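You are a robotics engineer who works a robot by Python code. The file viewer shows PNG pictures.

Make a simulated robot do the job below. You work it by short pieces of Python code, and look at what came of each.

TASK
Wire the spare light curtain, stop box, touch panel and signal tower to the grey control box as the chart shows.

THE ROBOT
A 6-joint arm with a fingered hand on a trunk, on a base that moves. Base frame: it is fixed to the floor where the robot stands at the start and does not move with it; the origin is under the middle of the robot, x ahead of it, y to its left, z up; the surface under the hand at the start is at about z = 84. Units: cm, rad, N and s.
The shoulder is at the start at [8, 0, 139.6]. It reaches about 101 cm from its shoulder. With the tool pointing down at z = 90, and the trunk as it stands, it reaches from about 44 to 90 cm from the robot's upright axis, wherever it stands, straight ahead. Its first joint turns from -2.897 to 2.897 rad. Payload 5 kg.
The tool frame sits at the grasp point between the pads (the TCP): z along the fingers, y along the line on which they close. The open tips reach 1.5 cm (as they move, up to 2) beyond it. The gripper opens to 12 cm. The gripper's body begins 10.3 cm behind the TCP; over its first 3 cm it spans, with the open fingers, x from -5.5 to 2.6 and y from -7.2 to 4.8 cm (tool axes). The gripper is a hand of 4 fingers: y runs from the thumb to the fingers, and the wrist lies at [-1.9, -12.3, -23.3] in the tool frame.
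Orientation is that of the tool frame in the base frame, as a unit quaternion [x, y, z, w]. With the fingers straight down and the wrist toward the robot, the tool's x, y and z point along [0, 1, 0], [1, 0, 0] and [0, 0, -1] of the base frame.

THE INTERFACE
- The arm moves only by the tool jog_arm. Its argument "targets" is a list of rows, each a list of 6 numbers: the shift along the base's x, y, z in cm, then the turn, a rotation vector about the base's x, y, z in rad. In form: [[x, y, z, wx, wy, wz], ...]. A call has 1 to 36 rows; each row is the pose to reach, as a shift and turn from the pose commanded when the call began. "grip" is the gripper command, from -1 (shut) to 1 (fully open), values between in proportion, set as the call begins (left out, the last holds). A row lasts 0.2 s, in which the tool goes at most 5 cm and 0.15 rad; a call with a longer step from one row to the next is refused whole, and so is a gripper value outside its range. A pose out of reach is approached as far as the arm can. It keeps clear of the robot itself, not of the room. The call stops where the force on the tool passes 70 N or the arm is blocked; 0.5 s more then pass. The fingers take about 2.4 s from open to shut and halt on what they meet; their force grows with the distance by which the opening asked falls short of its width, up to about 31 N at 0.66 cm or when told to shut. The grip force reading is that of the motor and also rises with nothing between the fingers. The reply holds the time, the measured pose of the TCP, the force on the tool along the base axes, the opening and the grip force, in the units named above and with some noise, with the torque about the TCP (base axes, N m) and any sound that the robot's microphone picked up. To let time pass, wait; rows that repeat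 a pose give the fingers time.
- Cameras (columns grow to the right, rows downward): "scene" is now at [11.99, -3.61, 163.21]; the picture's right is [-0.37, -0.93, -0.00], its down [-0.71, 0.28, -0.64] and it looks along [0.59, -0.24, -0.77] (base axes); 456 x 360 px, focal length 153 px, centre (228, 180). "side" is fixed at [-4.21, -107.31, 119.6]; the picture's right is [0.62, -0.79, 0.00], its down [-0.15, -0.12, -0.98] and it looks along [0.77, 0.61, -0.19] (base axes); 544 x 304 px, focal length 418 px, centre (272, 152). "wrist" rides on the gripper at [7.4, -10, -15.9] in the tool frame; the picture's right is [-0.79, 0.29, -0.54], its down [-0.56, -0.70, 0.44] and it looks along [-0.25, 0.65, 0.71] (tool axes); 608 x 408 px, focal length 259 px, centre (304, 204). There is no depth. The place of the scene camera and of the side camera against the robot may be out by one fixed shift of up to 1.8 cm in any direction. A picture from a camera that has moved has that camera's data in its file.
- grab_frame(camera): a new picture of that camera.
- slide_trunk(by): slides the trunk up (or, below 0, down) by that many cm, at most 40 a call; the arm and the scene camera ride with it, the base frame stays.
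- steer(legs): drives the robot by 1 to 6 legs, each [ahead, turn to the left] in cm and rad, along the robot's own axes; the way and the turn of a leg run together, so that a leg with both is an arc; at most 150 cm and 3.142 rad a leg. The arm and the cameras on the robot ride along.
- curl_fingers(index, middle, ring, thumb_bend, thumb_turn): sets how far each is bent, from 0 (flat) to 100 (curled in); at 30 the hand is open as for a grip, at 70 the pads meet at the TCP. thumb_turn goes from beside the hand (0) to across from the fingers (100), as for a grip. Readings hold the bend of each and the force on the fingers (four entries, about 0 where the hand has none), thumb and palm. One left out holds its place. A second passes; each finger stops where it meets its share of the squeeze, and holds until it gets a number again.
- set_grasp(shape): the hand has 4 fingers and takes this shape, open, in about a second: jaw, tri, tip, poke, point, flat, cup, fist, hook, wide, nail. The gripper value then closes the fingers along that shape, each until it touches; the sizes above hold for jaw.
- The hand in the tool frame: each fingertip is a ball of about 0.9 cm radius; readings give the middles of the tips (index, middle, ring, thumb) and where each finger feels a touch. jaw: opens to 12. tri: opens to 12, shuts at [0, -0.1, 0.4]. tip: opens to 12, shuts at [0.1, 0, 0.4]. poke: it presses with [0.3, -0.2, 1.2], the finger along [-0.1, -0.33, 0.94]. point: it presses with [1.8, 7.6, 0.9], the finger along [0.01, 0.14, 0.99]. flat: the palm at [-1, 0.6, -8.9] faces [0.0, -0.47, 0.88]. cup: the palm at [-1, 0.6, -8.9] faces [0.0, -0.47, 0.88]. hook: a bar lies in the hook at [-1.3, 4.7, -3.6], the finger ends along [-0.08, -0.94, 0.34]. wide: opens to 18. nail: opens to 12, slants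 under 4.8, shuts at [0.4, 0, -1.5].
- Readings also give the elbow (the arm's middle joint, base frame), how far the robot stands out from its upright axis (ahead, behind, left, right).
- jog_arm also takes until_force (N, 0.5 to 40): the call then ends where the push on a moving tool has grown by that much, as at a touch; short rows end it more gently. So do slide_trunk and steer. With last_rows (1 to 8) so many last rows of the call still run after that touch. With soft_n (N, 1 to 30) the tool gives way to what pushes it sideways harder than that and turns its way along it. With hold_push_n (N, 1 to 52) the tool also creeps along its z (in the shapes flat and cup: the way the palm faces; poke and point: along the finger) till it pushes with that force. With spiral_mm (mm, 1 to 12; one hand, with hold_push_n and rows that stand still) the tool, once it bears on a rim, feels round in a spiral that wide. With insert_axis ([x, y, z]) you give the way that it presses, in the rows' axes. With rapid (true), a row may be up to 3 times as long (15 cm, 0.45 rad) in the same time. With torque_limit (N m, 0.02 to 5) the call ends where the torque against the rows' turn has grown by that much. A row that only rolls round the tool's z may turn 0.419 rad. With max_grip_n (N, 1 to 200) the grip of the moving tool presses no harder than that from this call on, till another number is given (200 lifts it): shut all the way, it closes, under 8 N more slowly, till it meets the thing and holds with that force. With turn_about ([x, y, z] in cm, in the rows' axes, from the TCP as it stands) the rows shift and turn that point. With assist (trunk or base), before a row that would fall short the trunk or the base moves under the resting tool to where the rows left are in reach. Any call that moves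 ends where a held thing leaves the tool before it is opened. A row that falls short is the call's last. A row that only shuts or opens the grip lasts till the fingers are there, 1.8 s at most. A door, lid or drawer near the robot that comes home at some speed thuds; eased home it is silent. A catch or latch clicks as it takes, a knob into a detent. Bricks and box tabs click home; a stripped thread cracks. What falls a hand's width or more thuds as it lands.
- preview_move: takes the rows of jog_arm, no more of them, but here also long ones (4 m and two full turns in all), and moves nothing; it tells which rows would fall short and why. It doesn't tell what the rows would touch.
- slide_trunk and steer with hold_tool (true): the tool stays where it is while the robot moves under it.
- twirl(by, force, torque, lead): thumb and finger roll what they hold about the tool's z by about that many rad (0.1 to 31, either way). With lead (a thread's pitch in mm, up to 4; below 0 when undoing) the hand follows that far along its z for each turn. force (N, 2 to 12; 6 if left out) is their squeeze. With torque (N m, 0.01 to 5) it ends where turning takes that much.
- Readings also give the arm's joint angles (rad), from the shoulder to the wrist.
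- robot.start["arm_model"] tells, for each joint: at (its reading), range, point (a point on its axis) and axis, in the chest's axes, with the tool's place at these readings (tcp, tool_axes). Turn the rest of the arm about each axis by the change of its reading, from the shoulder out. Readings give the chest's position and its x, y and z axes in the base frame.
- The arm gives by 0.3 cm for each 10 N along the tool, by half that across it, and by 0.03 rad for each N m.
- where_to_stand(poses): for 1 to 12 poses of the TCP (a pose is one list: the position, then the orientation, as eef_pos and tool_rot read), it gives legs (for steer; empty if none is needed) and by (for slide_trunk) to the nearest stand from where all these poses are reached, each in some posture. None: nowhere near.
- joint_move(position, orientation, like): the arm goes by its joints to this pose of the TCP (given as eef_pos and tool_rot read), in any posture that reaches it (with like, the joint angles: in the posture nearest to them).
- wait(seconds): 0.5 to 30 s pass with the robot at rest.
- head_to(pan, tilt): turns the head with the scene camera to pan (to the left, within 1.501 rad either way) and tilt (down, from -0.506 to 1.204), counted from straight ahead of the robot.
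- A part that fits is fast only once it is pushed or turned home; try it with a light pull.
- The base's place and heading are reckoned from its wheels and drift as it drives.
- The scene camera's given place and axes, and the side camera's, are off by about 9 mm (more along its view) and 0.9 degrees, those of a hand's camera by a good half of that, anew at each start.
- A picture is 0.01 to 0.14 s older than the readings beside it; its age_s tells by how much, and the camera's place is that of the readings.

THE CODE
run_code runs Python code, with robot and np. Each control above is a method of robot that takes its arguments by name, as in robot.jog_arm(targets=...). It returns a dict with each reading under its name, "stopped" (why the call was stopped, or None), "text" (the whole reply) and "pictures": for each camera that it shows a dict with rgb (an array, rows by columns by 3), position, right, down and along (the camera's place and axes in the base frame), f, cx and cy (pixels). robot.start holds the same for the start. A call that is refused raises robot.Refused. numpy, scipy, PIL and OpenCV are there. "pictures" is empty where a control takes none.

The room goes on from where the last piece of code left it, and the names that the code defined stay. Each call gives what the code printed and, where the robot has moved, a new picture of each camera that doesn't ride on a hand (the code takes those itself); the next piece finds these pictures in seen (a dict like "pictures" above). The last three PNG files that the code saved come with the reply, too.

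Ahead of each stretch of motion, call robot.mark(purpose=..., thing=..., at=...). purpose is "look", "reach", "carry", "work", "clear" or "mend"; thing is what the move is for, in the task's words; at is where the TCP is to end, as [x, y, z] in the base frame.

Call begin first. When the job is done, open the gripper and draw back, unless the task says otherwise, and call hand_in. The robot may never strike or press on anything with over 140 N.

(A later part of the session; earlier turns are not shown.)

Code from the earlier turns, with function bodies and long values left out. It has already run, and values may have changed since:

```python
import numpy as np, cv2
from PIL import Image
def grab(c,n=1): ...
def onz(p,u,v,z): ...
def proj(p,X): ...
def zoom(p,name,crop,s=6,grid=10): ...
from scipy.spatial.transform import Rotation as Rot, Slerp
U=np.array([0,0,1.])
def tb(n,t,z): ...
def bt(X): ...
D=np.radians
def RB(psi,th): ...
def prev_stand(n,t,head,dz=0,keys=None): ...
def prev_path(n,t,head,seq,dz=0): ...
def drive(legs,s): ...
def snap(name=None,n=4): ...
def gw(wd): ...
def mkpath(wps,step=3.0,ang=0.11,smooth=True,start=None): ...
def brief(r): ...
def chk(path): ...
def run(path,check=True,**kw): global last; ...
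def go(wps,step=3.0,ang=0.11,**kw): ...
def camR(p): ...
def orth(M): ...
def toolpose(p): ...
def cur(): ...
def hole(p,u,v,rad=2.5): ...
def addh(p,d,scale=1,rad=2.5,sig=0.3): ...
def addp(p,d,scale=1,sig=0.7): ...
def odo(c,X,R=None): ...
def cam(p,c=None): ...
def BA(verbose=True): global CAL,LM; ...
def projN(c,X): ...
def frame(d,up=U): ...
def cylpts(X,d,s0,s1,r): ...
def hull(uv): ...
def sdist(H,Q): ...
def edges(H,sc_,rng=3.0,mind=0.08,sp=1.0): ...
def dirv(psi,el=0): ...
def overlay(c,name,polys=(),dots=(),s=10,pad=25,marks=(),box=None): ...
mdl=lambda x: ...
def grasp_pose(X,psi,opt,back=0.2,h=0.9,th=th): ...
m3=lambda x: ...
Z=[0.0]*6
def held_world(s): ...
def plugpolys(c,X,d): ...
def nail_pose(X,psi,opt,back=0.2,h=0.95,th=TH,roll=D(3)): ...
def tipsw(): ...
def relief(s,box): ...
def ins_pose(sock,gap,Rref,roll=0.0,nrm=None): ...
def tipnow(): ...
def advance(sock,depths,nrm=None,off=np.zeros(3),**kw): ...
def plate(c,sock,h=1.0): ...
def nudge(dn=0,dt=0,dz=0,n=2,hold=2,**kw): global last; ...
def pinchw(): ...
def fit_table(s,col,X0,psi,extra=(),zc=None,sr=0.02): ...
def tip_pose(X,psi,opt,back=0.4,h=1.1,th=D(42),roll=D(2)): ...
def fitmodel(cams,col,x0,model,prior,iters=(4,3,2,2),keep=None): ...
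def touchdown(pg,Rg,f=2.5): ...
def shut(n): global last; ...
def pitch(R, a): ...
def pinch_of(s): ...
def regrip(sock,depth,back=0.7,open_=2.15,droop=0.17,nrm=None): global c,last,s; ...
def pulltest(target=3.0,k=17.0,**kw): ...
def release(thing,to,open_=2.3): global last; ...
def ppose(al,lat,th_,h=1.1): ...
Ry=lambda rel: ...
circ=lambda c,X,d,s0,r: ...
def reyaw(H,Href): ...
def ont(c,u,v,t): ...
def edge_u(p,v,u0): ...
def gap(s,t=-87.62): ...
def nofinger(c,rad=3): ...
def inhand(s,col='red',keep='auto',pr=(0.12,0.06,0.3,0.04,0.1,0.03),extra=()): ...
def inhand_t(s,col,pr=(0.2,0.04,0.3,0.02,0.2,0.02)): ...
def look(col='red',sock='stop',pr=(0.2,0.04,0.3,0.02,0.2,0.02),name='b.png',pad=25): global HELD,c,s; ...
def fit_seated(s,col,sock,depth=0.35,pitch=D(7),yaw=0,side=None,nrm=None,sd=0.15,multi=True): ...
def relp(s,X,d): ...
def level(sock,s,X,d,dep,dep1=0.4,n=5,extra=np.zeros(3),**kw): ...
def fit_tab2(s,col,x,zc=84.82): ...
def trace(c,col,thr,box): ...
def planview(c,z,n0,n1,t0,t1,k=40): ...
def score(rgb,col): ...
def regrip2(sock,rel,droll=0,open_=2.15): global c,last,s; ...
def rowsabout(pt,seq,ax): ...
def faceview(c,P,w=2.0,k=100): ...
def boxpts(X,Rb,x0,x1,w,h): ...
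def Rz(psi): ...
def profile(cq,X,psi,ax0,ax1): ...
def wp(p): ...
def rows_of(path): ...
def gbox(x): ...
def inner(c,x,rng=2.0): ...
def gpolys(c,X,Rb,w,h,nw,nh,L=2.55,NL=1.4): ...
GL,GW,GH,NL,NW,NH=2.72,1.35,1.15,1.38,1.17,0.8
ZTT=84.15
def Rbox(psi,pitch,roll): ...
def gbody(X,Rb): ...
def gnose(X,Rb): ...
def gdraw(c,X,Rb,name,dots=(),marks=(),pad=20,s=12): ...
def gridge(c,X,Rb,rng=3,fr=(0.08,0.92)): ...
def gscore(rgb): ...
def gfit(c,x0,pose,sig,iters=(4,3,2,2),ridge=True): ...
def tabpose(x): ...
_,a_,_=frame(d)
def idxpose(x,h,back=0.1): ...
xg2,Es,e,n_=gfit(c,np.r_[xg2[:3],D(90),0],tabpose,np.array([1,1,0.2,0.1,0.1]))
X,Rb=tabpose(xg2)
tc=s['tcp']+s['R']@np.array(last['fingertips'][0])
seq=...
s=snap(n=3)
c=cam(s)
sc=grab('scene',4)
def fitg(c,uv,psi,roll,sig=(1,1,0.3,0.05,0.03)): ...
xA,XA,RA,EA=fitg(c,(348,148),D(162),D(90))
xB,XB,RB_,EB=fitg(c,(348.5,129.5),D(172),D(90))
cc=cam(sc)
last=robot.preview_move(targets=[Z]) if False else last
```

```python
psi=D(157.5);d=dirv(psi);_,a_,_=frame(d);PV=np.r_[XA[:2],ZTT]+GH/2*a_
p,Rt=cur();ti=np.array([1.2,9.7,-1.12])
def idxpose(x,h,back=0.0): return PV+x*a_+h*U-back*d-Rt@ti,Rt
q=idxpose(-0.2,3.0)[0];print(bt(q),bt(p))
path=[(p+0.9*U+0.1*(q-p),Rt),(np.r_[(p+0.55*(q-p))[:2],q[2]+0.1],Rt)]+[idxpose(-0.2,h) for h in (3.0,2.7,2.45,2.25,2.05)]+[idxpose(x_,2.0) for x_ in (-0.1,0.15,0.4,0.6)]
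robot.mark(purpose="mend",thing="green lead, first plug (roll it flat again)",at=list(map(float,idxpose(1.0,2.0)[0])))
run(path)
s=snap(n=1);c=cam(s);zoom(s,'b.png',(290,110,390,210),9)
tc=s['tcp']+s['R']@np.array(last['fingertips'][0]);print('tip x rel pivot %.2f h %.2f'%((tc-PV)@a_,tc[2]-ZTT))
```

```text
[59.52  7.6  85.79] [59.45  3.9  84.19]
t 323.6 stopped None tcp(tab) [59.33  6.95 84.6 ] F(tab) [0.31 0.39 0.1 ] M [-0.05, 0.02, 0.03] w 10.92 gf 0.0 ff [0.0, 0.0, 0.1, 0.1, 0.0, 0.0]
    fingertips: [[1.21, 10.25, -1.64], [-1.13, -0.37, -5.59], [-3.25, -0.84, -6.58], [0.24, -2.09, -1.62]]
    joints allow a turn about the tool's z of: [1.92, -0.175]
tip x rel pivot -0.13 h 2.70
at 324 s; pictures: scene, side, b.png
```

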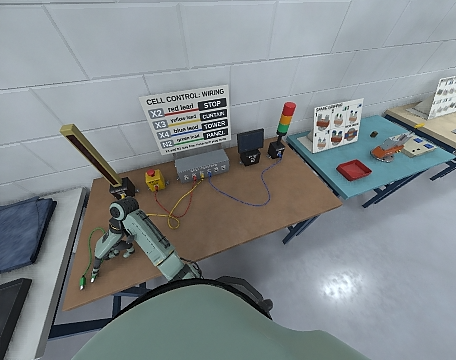

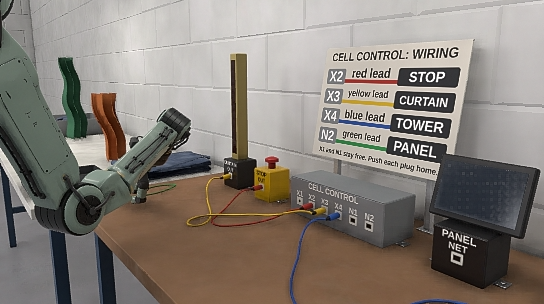

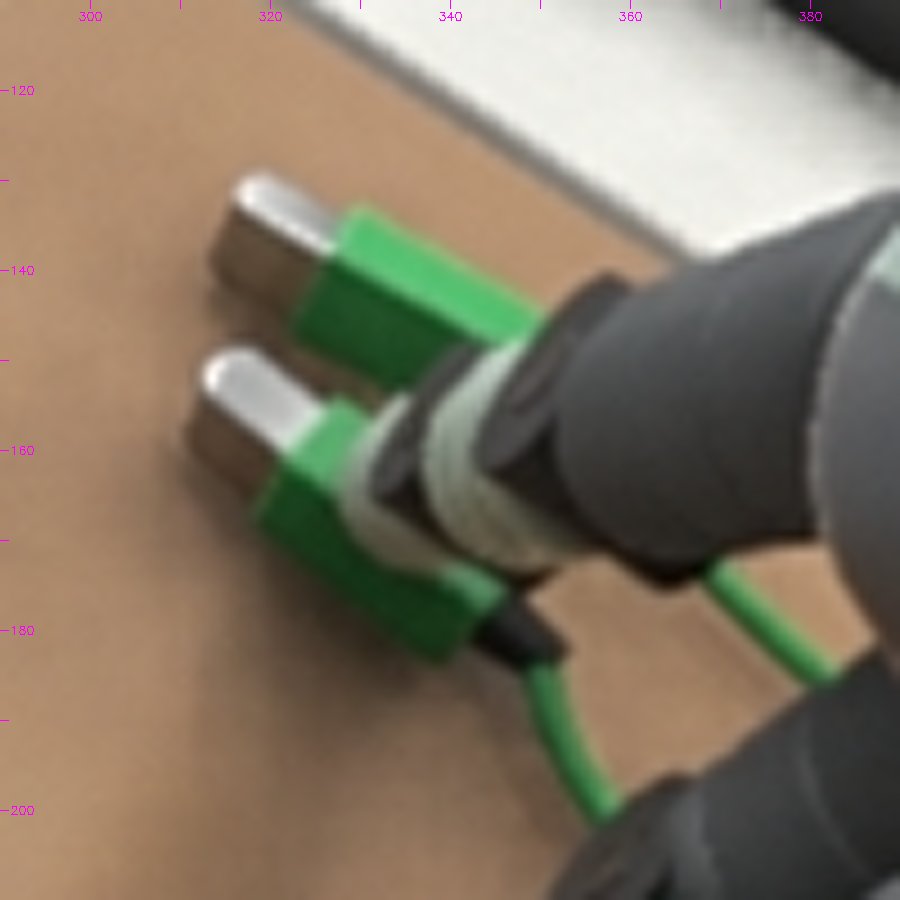

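```python
ims=[]
for i in range(3):
    r=robot.grab_frame(camera='wrist');q=r['pictures']['wrist'];print(r['text'][:200].replace('\n',' | '),q.get('age_s'))
    ims.append(cv2.resize(q['rgb'][120:200,300:370],None,fx=6,fy=6,interpolation=cv2.INTER_CUBIC))
Image.fromarray(np.hstack(ims)).save('a.png')
print(last['text'])
```

```text
taken 0.038
taken 0.038
taken 0.038
time: 323.6
eef_pos: [59.09, -8.75, 84.6]
tool_rot: [0.05, 0.993, 0.006, -0.106]
force: [0.4, 0.3, 0.1]
moment: [-0.05, 0.02, 0.03]
gripper_width: 10.92
grasp_force: 0.0
shape: fingers
bend: [9.0, 93.0, 95.0, 50.0, 100.0]
finger forces: [0.0, 0.0, 0.1, 0.1, 0.0, 0.0]
fingertips: [[1.21, 10.25, -1.64], [-1.13, -0.37, -5.59], [-3.25, -0.84, -6.58], [0.24, -2.09, -1.62]]
joint angles: [-0.445, 0.295, 0.0, 1.761, 0.728, -1.916, -0.878]
elbow: [33.5, -28.22, 94.68]
joints allow a turn about the tool's z of: [1.92, -0.175]
trunk travel left (down, up): [-60.4, 23.6]
robot x, y, heading: [10.69, -29.64, -0.233]
stands out: [57.1, 29.6, 43.2, 33.8]
chest position: [10.61, -30.02, 132.37]
chest axes: [[0.9738, -0.2275, -0.0001], [0.2275, 0.9738, -0.0001], [0.0001, 0.0001, 1.0]]
head pan, tilt: [-0.38, 0.876]
at 324 s; pictures: a.png
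```

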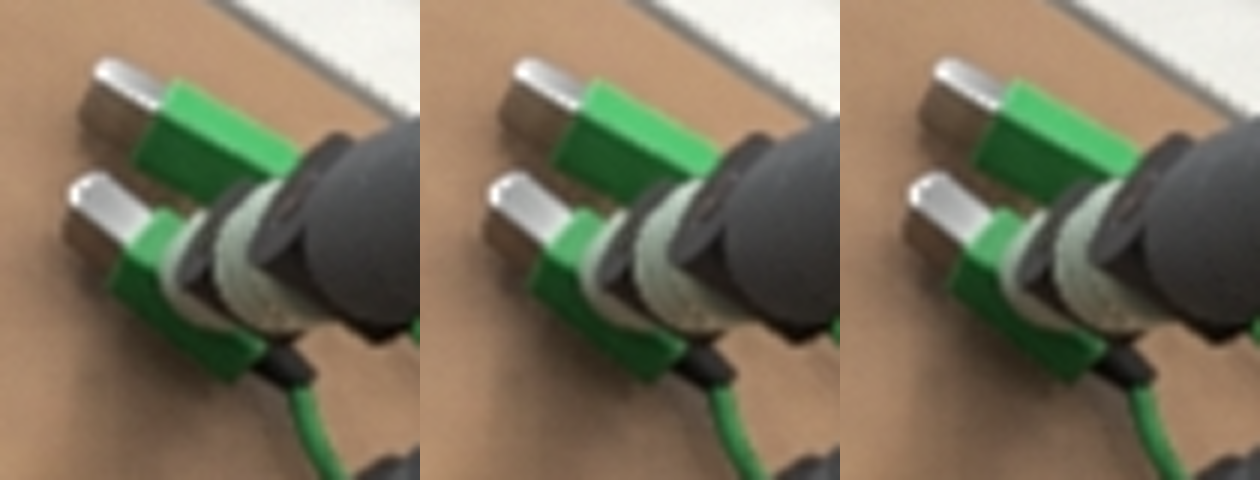

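```python
s=snap(n=3);c=cam(s)
xA,XA1,RA,EA=fitg(c,XA+0.15*a_,D(157),D(80),sig=(1,1,0.3,0.5,0.08))
gdraw(c,XA1,RA,'a.png',EA)
seq=[(0.15,0),(0.3,0),(0.45,-0.02),(0.6,-0.05),(0.6,-0.05),(0.6,-0.05),(0.6,-0.05)]
last=robot.jog_arm(targets=[[*map(float,x_*a_+h*U),0,0,0] for x_,h in seq]);brief(last)
s=snap(n=2);s=snap(n=2);c=cam(s);zoom(s,'b.png',(290,110,390,210),9)
```

```text
[57.19 17.16 84.99] [156.31  70.45] 0.19 53
t 325.7 stopped None tcp(tab) [59.4   6.46 84.69] F(tab) [-0.36 -0.2   0.  ] M [0.04, -0.02, -0.03] w 10.34 gf 0.1 ff [0.0, 0.0, 0.0, 0.1, 0.0, 0.0]
    mean force: [-0.41, 0.05, -0.17]
    fingertips: [[1.15, 9.7, -1.08], [-1.13, -0.37, -5.59], [-3.25, -0.84, -6.58], [0.31, -2.03, -1.6]]
    joints allow a turn about the tool's z of: [1.92, -0.175]
at 326 s; pictures: scene, side, a.png, b.png
```

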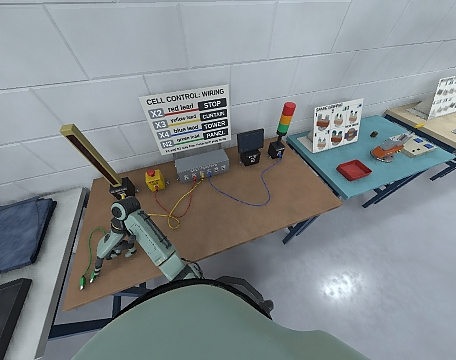

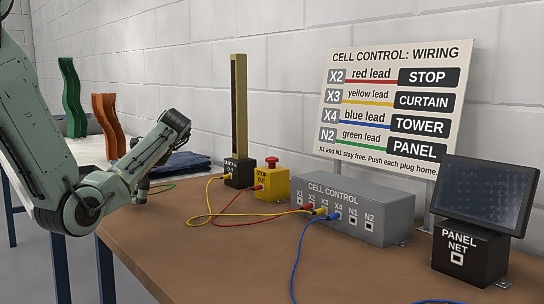

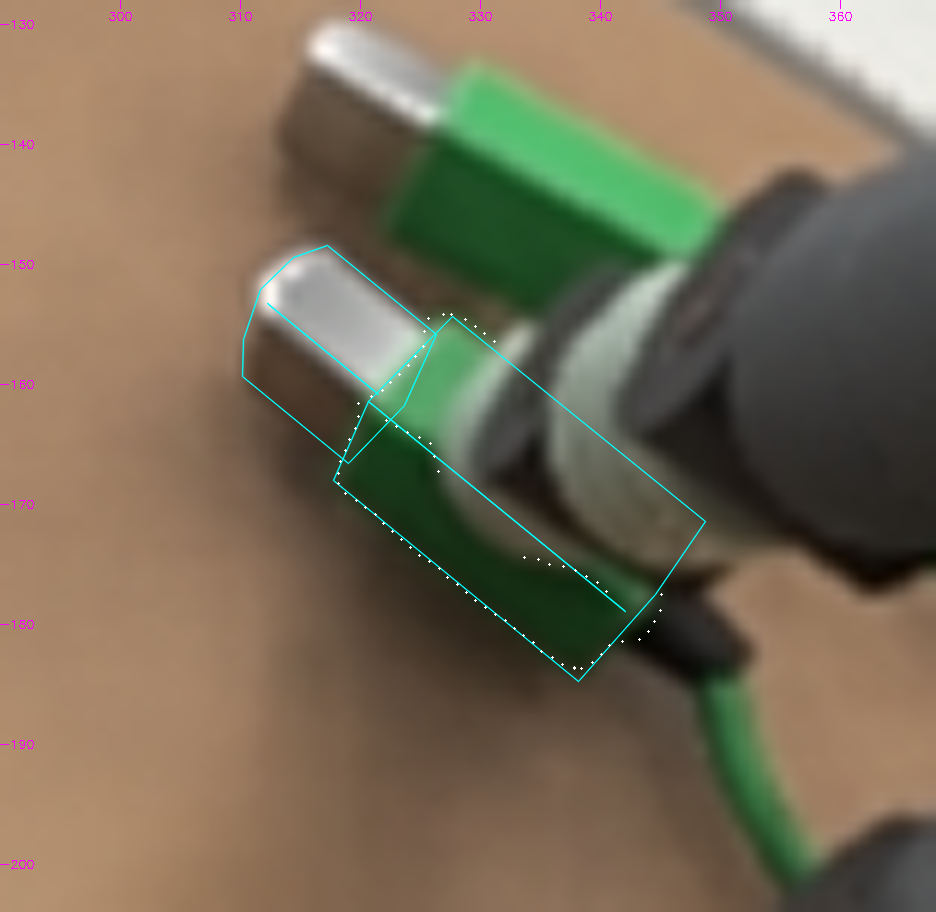

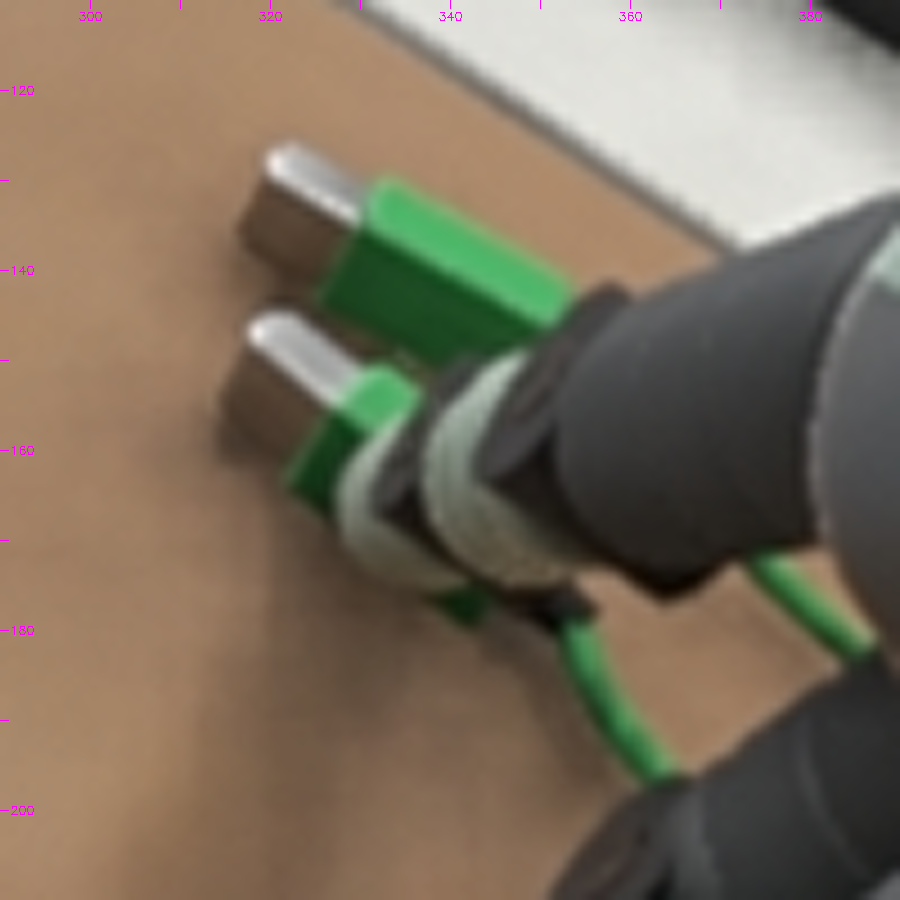

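```python
xA,XA,RA,EA=fitg(c,XA,D(157),D(90))
psi=D(157);d=dirv(psi);_,a_,_=frame(d);PV=np.r_[XA[:2],ZTT]+GH/2*a_
p,Rt=cur();ti=np.array([1.22,10.25,-1.55])
def idxpose(x,z,back=0.0):
    q=PV+x*a_-back*d-Rt@ti;q[2]=z;return q,Rt
print('now x',(p+Rt@ti-PV)@a_,p[2])
path=[idxpose(0.5,85.3),idxpose(-0.2,85.55),idxpose(-0.75,85.4),idxpose(-0.6,85.05),idxpose(-0.42,84.75),idxpose(-0.35,84.45),idxpose(-0.15,84.42),idxpose(0.15,84.42),idxpose(0.45,84.4),idxpose(0.75,84.35),idxpose(1.0,84.27),idxpose(1.0,84.27)]
robot.mark(purpose="mend",thing="green lead, first plug (roll it flat again)",at=list(map(float,path[-1][0])))
run(path)
s=snap(n=1);s=snap(n=2);c=cam(s);zoom(s,'b.png',(290,110,390,210),9)
tc=s['tcp']+s['R']@np.array(last['fingertips'][0]);print('tip x rel pivot %.2f h %.2f'%((tc-PV)@a_,tc[2]-ZTT))
```

```text
[57.22 17.58 84.83] [157.14  89.12] 0.26 35
now x 0.7190835839517911 84.88469713773583
t 328.2 stopped None tcp(tab) [59.34  6.08 84.15] F(tab) [ 1.13 -0.73  0.6 ] M [0.16, 0.01, -0.02] w 11.2 gf 0.9 ff [1.3, 0.0, 0.1, 0.1, 0.1, 0.1]
    fingertips: [[1.56, 10.46, -1.76], [-1.13, -0.37, -5.59], [-3.25, -0.84, -6.58], [0.25, -2.19, -1.64]]
    touch: [[1.21, 10.88, -1.22], -, -, -]
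    joints allow a turn about the tool's z of: [1.92, -0.175]
tip x rel pivot 1.05 h 2.17
at 328 s; pictures: scene, side, b.png
```

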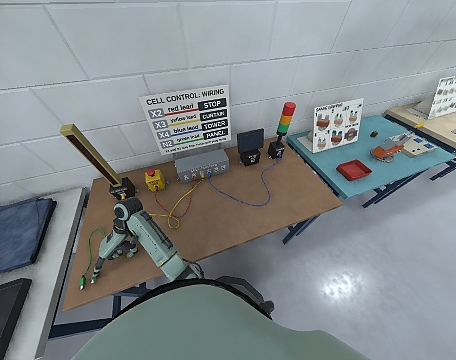

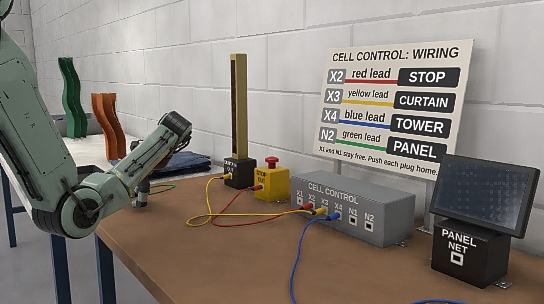

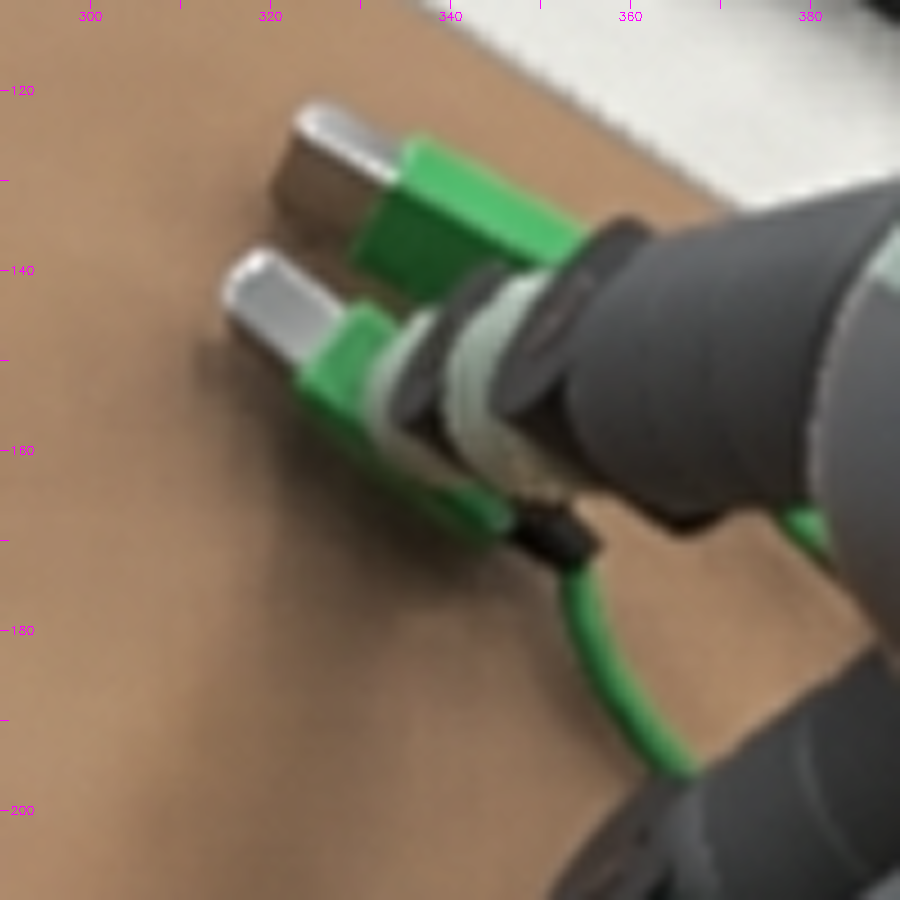

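```python
xA,XA1,RA,EA=fitg(c,XA+0.7*a_,D(157),D(45),sig=(1,1,0.3,0.5,0.08))
gdraw(c,XA1,RA,'a.png',EA)
seq=[(0.15,0),(0.3,0),(0.42,0.0),(0.5,0.0),(0.5,0.0),(0.5,0.0)]
last=robot.jog_arm(targets=[[*map(float,x_*a_+h*U),0,0,0] for x_,h in seq]);brief(last)
s=snap(n=1);s=snap(n=2);c=cam(s);zoom(s,'b.png',(290,110,390,210),9)
tc=s['tcp']+s['R']@np.array(last['fingertips'][0]);print('tip x rel pivot %.2f h %.2f'%((tc-PV)@a_,tc[2]-ZTT))
```

```text
[56.6  17.07 85.05] [156.04  48.94] 0.57 32
t 329.5 stopped None tcp(tab) [59.2   5.54 84.03] F(tab) [-0.43 -0.32  0.9 ] M [-0.01, -0.02, -0.03] w 11.25 gf 0.0 ff [0.2, 0.1, 0.0, 0.0, 0.1, 0.0]
    mean force: [0.16, 0.01, 0.15]
    fingertips: [[1.68, 10.53, -1.74], [-1.13, -0.37, -5.59], [-3.25, -0.84, -6.58], [0.25, -2.19, -1.64]]
    joints allow a turn about the tool's z of: [1.92, -0.175]
tip x rel pivot 1.47 h 2.06
at 330 s; pictures: scene, side, a.png, b.png
```

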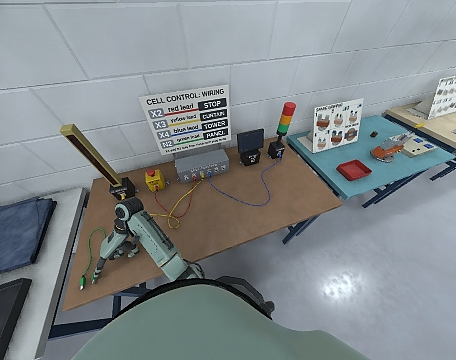

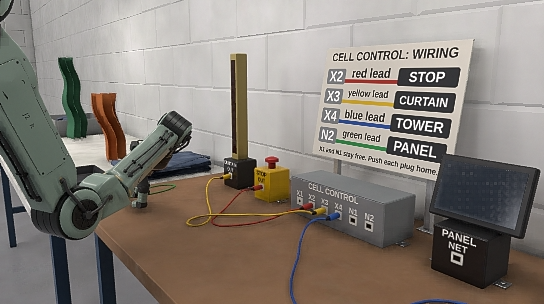

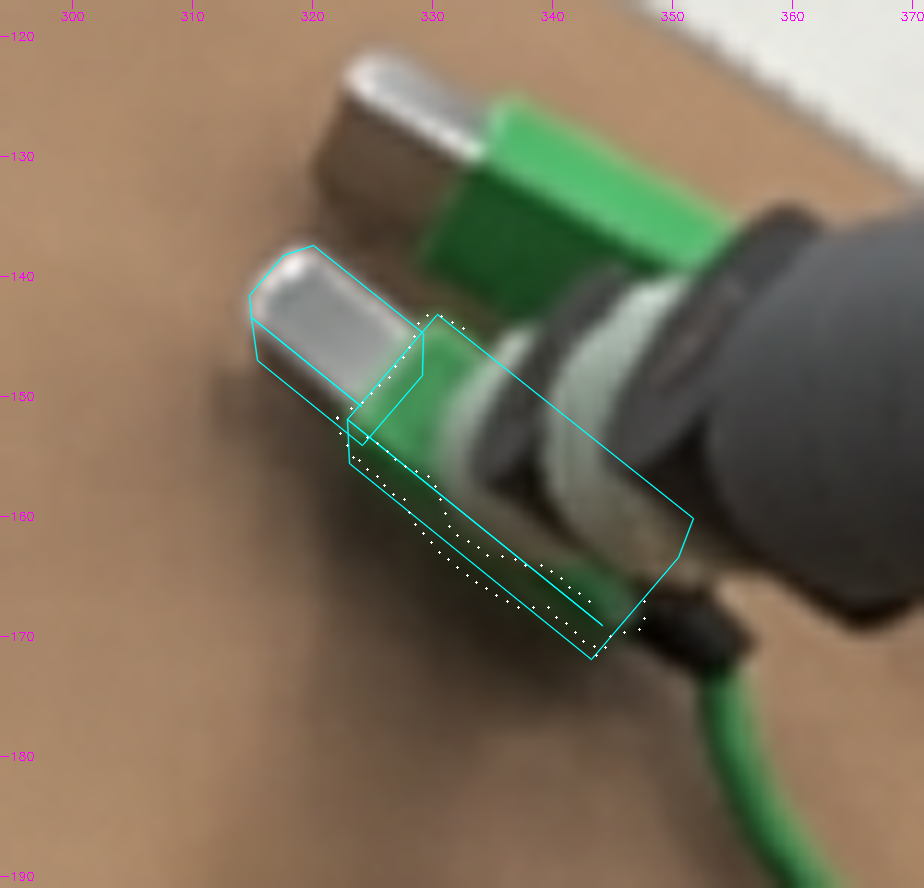

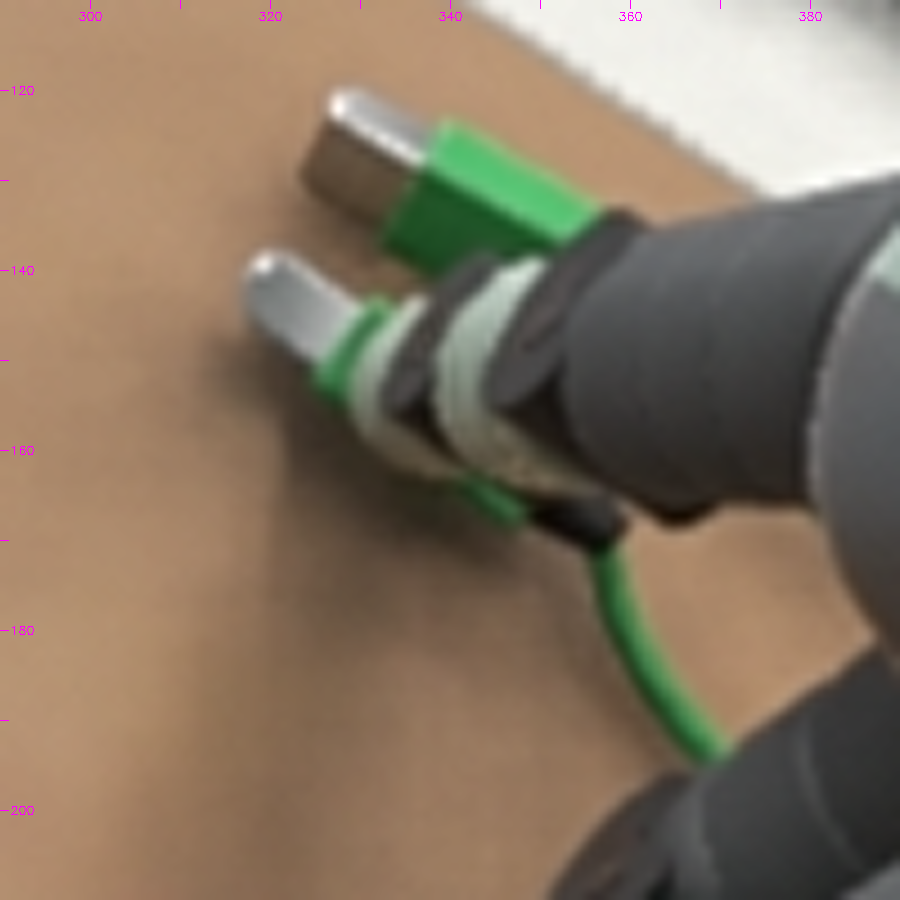

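```python
seq=[(0.12,-0.06),(0.25,-0.14),(0.37,-0.22),(0.45,-0.28),(0.45,-0.28),(0.45,-0.28)]
last=robot.jog_arm(targets=[[*map(float,x_*a_+h*U),0,0,0] for x_,h in seq]);brief(last)
s=snap(n=1);s=snap(n=2);c=cam(s);zoom(s,'b.png',(290,110,390,210),9)
tc=s['tcp']+s['R']@np.array(last['fingertips'][0]);print('tip x rel pivot %.2f h %.2f'%((tc-PV)@a_,tc[2]-ZTT))
sd=grab('side',4);zoom(sd,'a.png',(90,170,190,215),12,grid=0)
```

```text
t 330.8 stopped None tcp(tab) [59.19  5.16 83.72] F(tab) [-0.63  0.04 -1.2 ] M [0.0, 0.01, 0.01] w 11.26 gf 0.0 ff [0.2, 0.0, 0.1, 0.0, 0.0, 0.1]
    mean force: [0.07, -0.3, 0.17]
    fingertips: [[1.79, 10.48, -1.85], [-1.13, -0.37, -5.59], [-3.25, -0.84, -6.58], [0.25, -2.19, -1.64]]
    joints allow a turn about the tool's z of: [1.92, -0.175]
tip x rel pivot 1.89 h 1.84
at 331 s; pictures: scene, side, b.png, a.png
```

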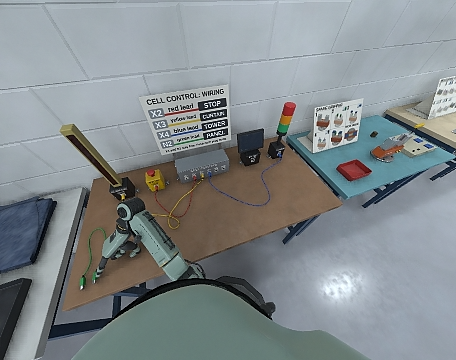

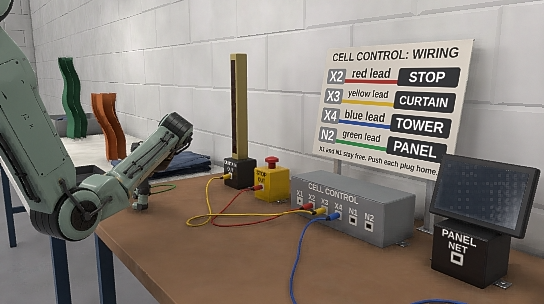

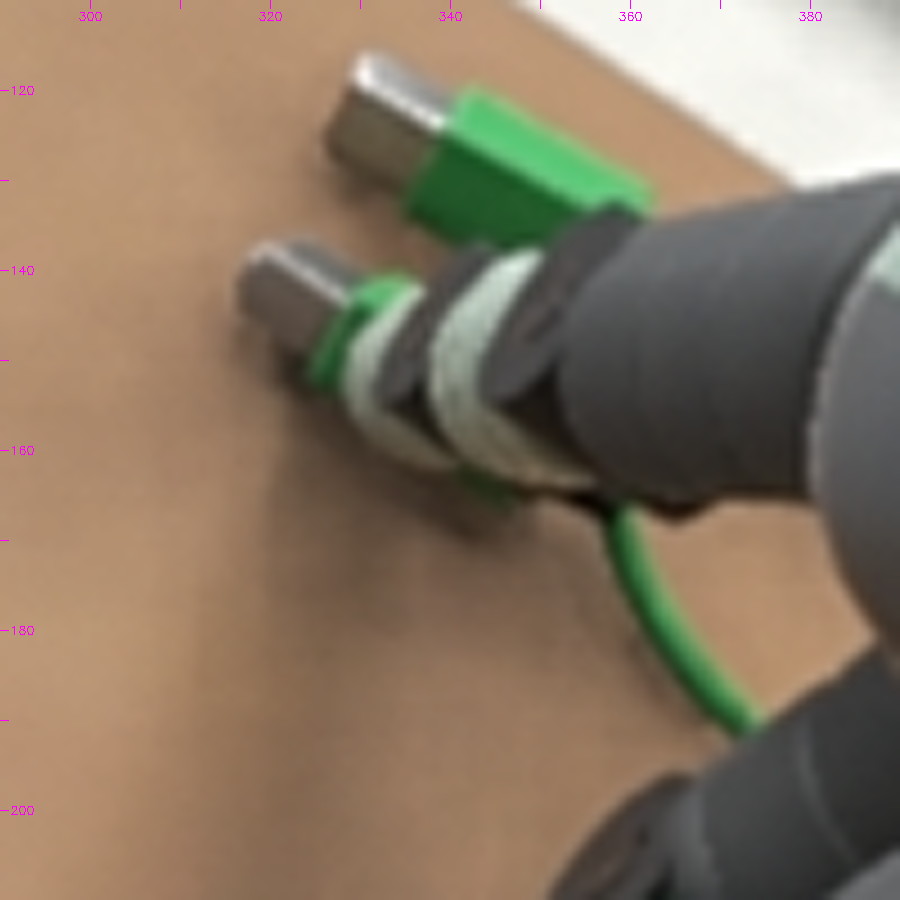

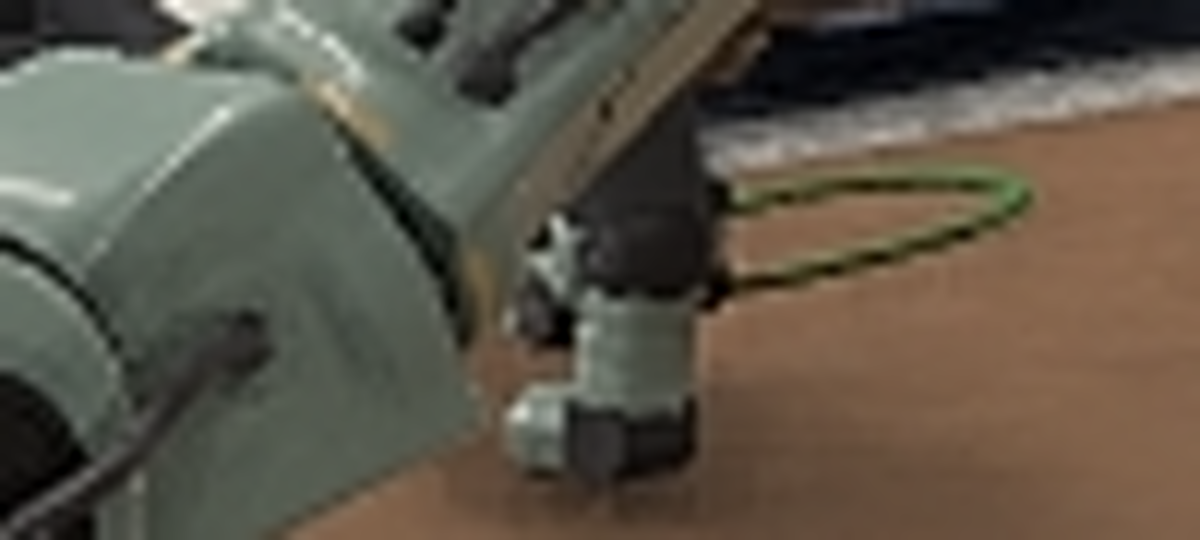

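```python
seq=[(0.15,-0.03),(0.3,-0.06),(0.45,-0.08),(0.65,-0.08),(0.9,0.0),(1.2,0.2)]
last=robot.jog_arm(targets=[[*map(float,x_*a_+h*U),0,0,0] for x_,h in seq]);brief(last)
s=snap(n=1);s=snap(n=2);c=cam(s);zoom(s,'b.png',(290,100,400,210),9)
sc=grab('scene',4);zoom(sc,'a.png',(60,220,130,300),11,grid=0)
```

```text
t 332.5 stopped None tcp(tab) [58.88  3.99 83.88] F(tab) [ 0.25 -0.14 -0.1 ] M [0.02, -0.01, 0.02] w 11.21 gf 0.1 ff [0.0, 0.1, 0.0, 0.0, 0.1, 0.0]
    fingertips: [[1.79, 10.48, -1.85], [-1.13, -0.37, -5.59], [-3.25, -0.84, -6.58], [0.17, -2.05, -1.59]]
    joints allow a turn about the tool's z of: [1.92, -0.175]
at 332 s; pictures: scene, side, b.png, a.png
```

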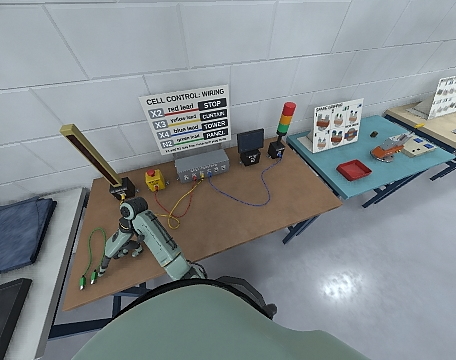

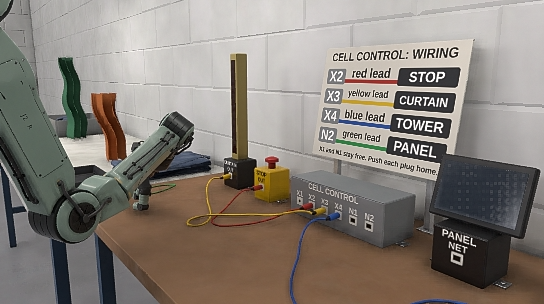

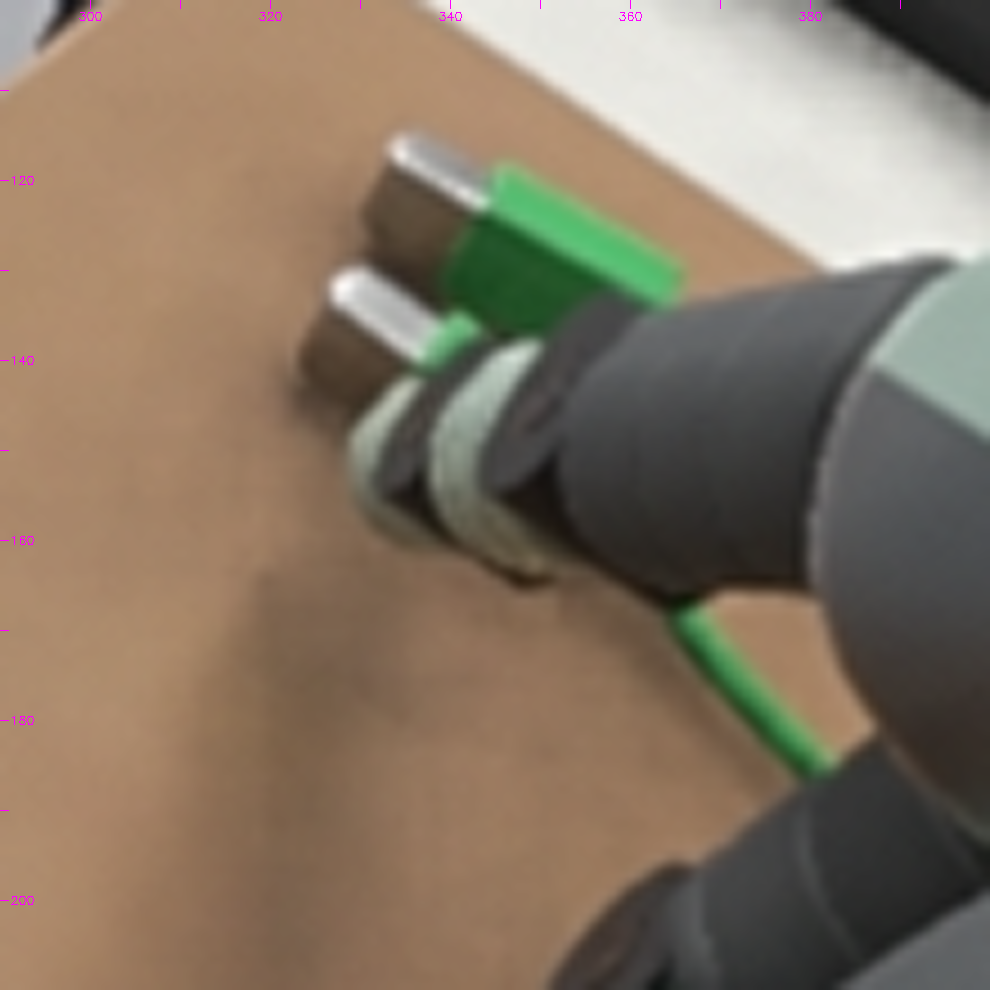

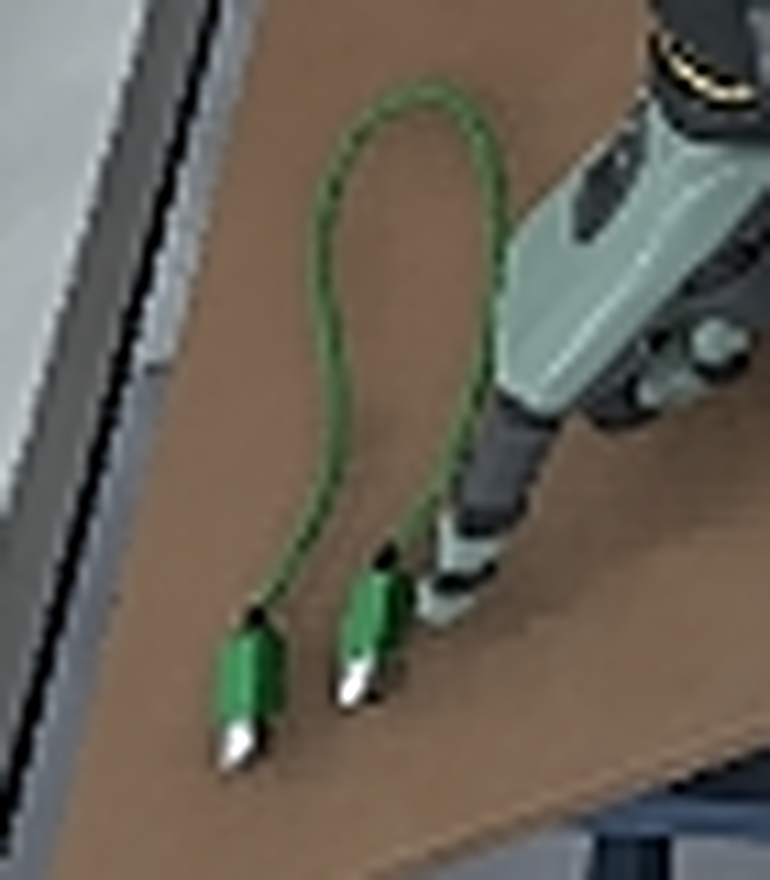

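```python
XA=tb(56.7,17.3,84.82);psi=D(161)
pg,Rg=tip_pose(XA,psi,'A',back=0.3,h=1.05,th=D(38),roll=D(5))
p,R=cur();sl=Slerp([0,1],Rot.from_matrix([R,Rg]))
pth=mkpath([(p+3*U+0.1*(pg-p),sl(0.05).as_matrix()),(pg+5.5*U,Rg)],step=3,ang=0.12)
t1=chk(pth+[(pg+2*U,Rg),(pg-0.5*U,Rg)]);print(len(pth),t1)
if 'every' in t1:
    robot.mark(purpose="reach",thing="green lead, first plug",at=list(map(float,pg)))
    run(pth)
    last=robot.set_grasp(shape='tip');brief(last)
    s=snap('a.png',n=3);c=cam(s)
    xA,XA,RA,EA=fitg(c,XA,psi,D(90));xB,XB,RB_,EB=fitg(c,XB,D(172),D(90))
    gdraw(c,XA,RA,'b.png',EA,pad=35)
```

```text
7 every row is in reach
t 334.4 stopped None tcp(tab) [57.3  17.28 90.85] F(tab) [ 0.34 -0.11  0.8 ] M [-0.03, 0.0, 0.0] w 11.24 gf 0.1 ff [0.0, 0.0, 0.0, 0.0, 0.1, 0.0]
    fingertips: [[1.79, 10.48, -1.85], [-1.13, -0.37, -5.59], [-3.25, -0.84, -6.58], [0.19, -2.23, -1.61]]
    joints allow a turn about the tool's z of: [1.047, -0.698]
t 335.3 stopped None tcp(tab) [57.31 17.28 90.83] F(tab) [ 0.57 -0.57  0.2 ] M [0.01, 0.0, -0.01] w 11.46 gf 0.1 ff [0.0, 0.0, 0.1, 0.1, 0.1, 0.0]
    fingertips: [[0.13, 6.92, 0.3], [-1.13, -0.37, -5.59], [-3.25, -0.84, -6.58], [-0.01, -6.83, 0.35]]
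[56.49 17.15 84.85] [163.44  87.82] 0.32 72
[55.91 20.99 84.84] [171.98  89.05] 0.25 94
at 335 s; pictures: scene, side, a.png, b.png
```

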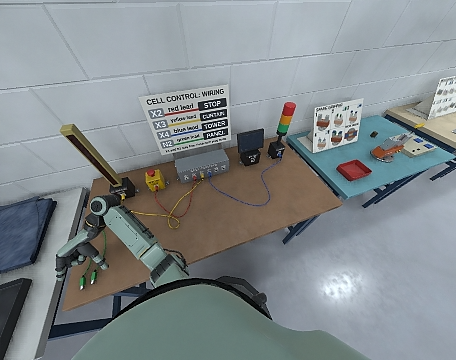

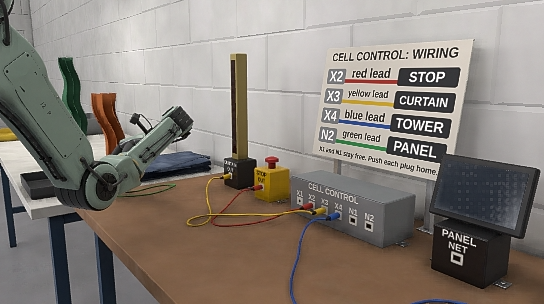

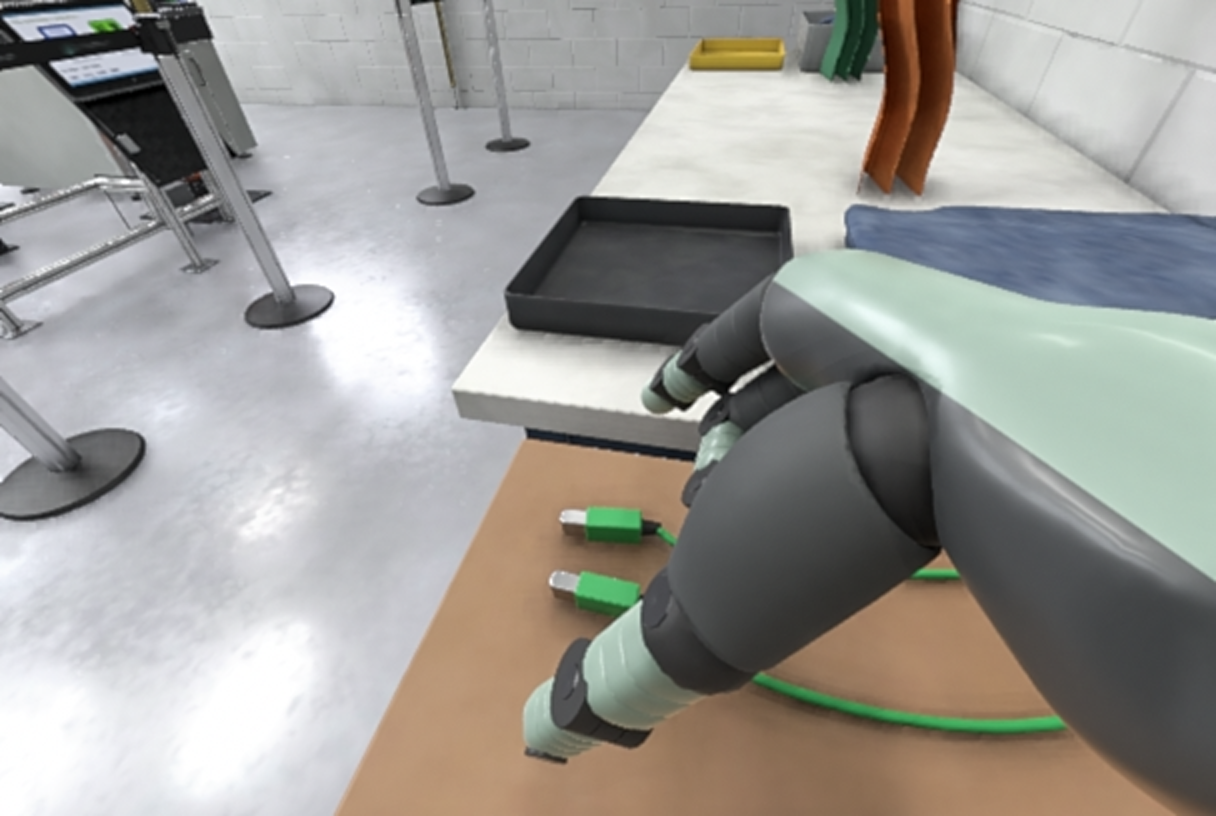

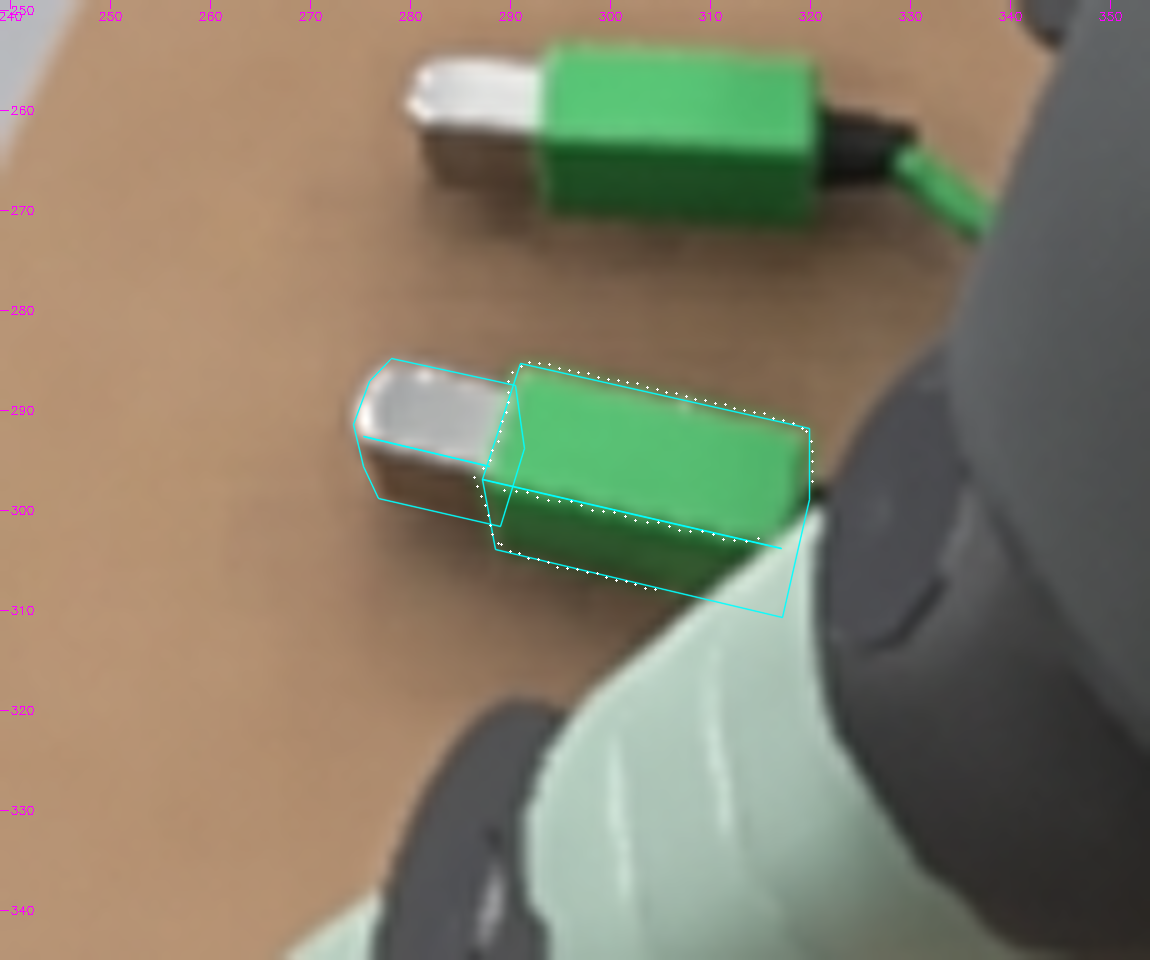

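```python
psi=D(163);d=dirv(psi);_,a_,_=frame(d)
pg,Rg=tip_pose(XA,psi,'A',back=0.3,h=1.05,th=D(38),roll=D(5))
p,R=cur();sl=Slerp([0,1],Rot.from_matrix([R,Rg]));q=pg+2.0*U
run([(p+(q-p)*f,sl(f).as_matrix()) for f in np.linspace(0.09,1,11)],grip=gw(1.9))
s=snap(n=3);c=cam(s);print(tipsw())
sc=grab('scene',16);cc=cam(sc)
def tooldraw(cq,s,name,box,sc_=14,xs=(1.0,)):
    polys=[]
    im=overlay(cq,None,[np.array([[box[0],box[1]],[box[0]+1,box[1]]],float)],box=box,s=sc_);k=im.shape[1]/(box[2]-box[0])
    for x_ in xs:
        for y in range(-6,8):
            for z in range(-12,2,2):
                u=(proj(cq,s['tcp']+s['R']@np.array([x_,y,z]))-box[:2])*k
                cv2.circle(im,(int(u[0]),int(u[1])),3 if y%5==0 else 1,(255,0,0) if y==5 else (255,255,0),-1)
    for i in range(4):
        u=(proj(cq,s['tcp']+s['R']@s['tips'][i])-box[:2])*k;cv2.drawMarker(im,(int(u[0]),int(u[1])),(255,0,255),cv2.MARKER_CROSS,12,1)
    Image.fromarray(im).save(name)
cs_=dict(cc);cs_['position']=cc['position']+tb(-2.3,-1.2,0)
tooldraw(cs_,s,'a.png',np.array([60,225,125,295]))
tooldraw(c,s,'b.png',np.array([260,110,420,330]),sc_=5,xs=(1.8,))
```

```text
t 337.9 stopped None tcp(tab) [57.03 17.36 87.26] F(tab) [-0.97  0.15  0.1 ] M [0.0, 0.0, 0.0] w 1.82 gf 0.1 ff [0.0, 0.0, 0.1, 0.1, 0.1, 0.0]
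    fingertips: [[0.17, 1.5, 0.44], [-1.13, -0.37, -5.59], [-3.26, -0.76, -6.54], [-0.06, -1.48, 0.18]]
    joints allow a turn about the tool's z of: [1.222, -0.698]
[array([56.78, 18.82, 87.33]), array([57.01, 15.84, 87.13])]
Traceback (most recent call last):
  File "code158", line 19, in <module>
    tooldraw(cs_,s,'a.png',np.array([60,225,125,295]))
    ~~~~~~~~^^^^^^^^^^^^^^^^^^^^^^^^^^^^^^^^^^^^^^^^^^
  File "code158", line 9, in tooldraw
    im=overlay(cq,None,[np.array([[box[0],box[1]],[box[0]+1,box[1]]],float)],box=box,s=sc_);k=im.shape[1]/(box[2]-box[0])
  File "code18", line 45, in overlay
    if box: x0,y0,x1,y1=box
       ^^^
ValueError: The truth value of an array with more than one element is ambiguous. Use a.any() or a.all()
at 338 s; pictures: scene, side
```

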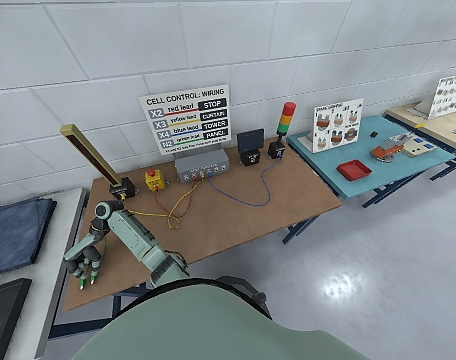

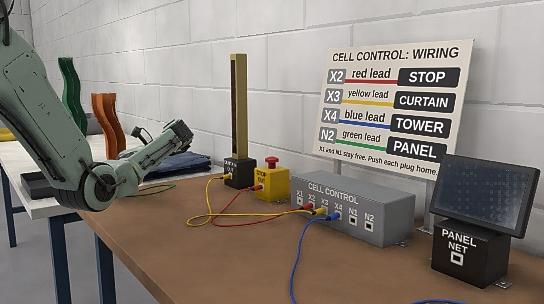

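```python
def tooldraw(cq,s,name,box,sc_=14,xs=(1.0,)):
    im=overlay(cq,None,[np.array([[box[0],box[1]],[box[0]+1,box[1]]],float)],box=tuple(box),s=sc_);k=im.shape[1]/(box[2]-box[0]);o=np.array(box[:2])
    for x_ in xs:
        for y in range(-6,8):
            for z in range(-12,2,2):
                u=(proj(cq,s['tcp']+s['R']@np.array([x_,y,z]))-o)*k
                cv2.circle(im,(int(u[0]),int(u[1])),3 if y%5==0 else 2,(255,0,0) if y==5 else (255,255,0),-1)
    for i in range(4):
        u=(proj(cq,s['tcp']+s['R']@s['tips'][i])-o)*k;cv2.drawMarker(im,(int(u[0]),int(u[1])),(255,0,255),cv2.MARKER_CROSS,12,1)
    Image.fromarray(im).save(name)
cs_=dict(cc);cs_['position']=cc['position']+tb(-2.3,-1.2,0)
tooldraw(cs_,s,'a.png',[55,225,120,295])
tooldraw(c,s,'b.png',[260,110,420,330],sc_=5,xs=(1.8,))
print(s['R'].T@(cs_['position']-s['tcp']))
```

```text
[ 65.87 -42.24 -40.92]
at 338 s; pictures: a.png, b.png
```

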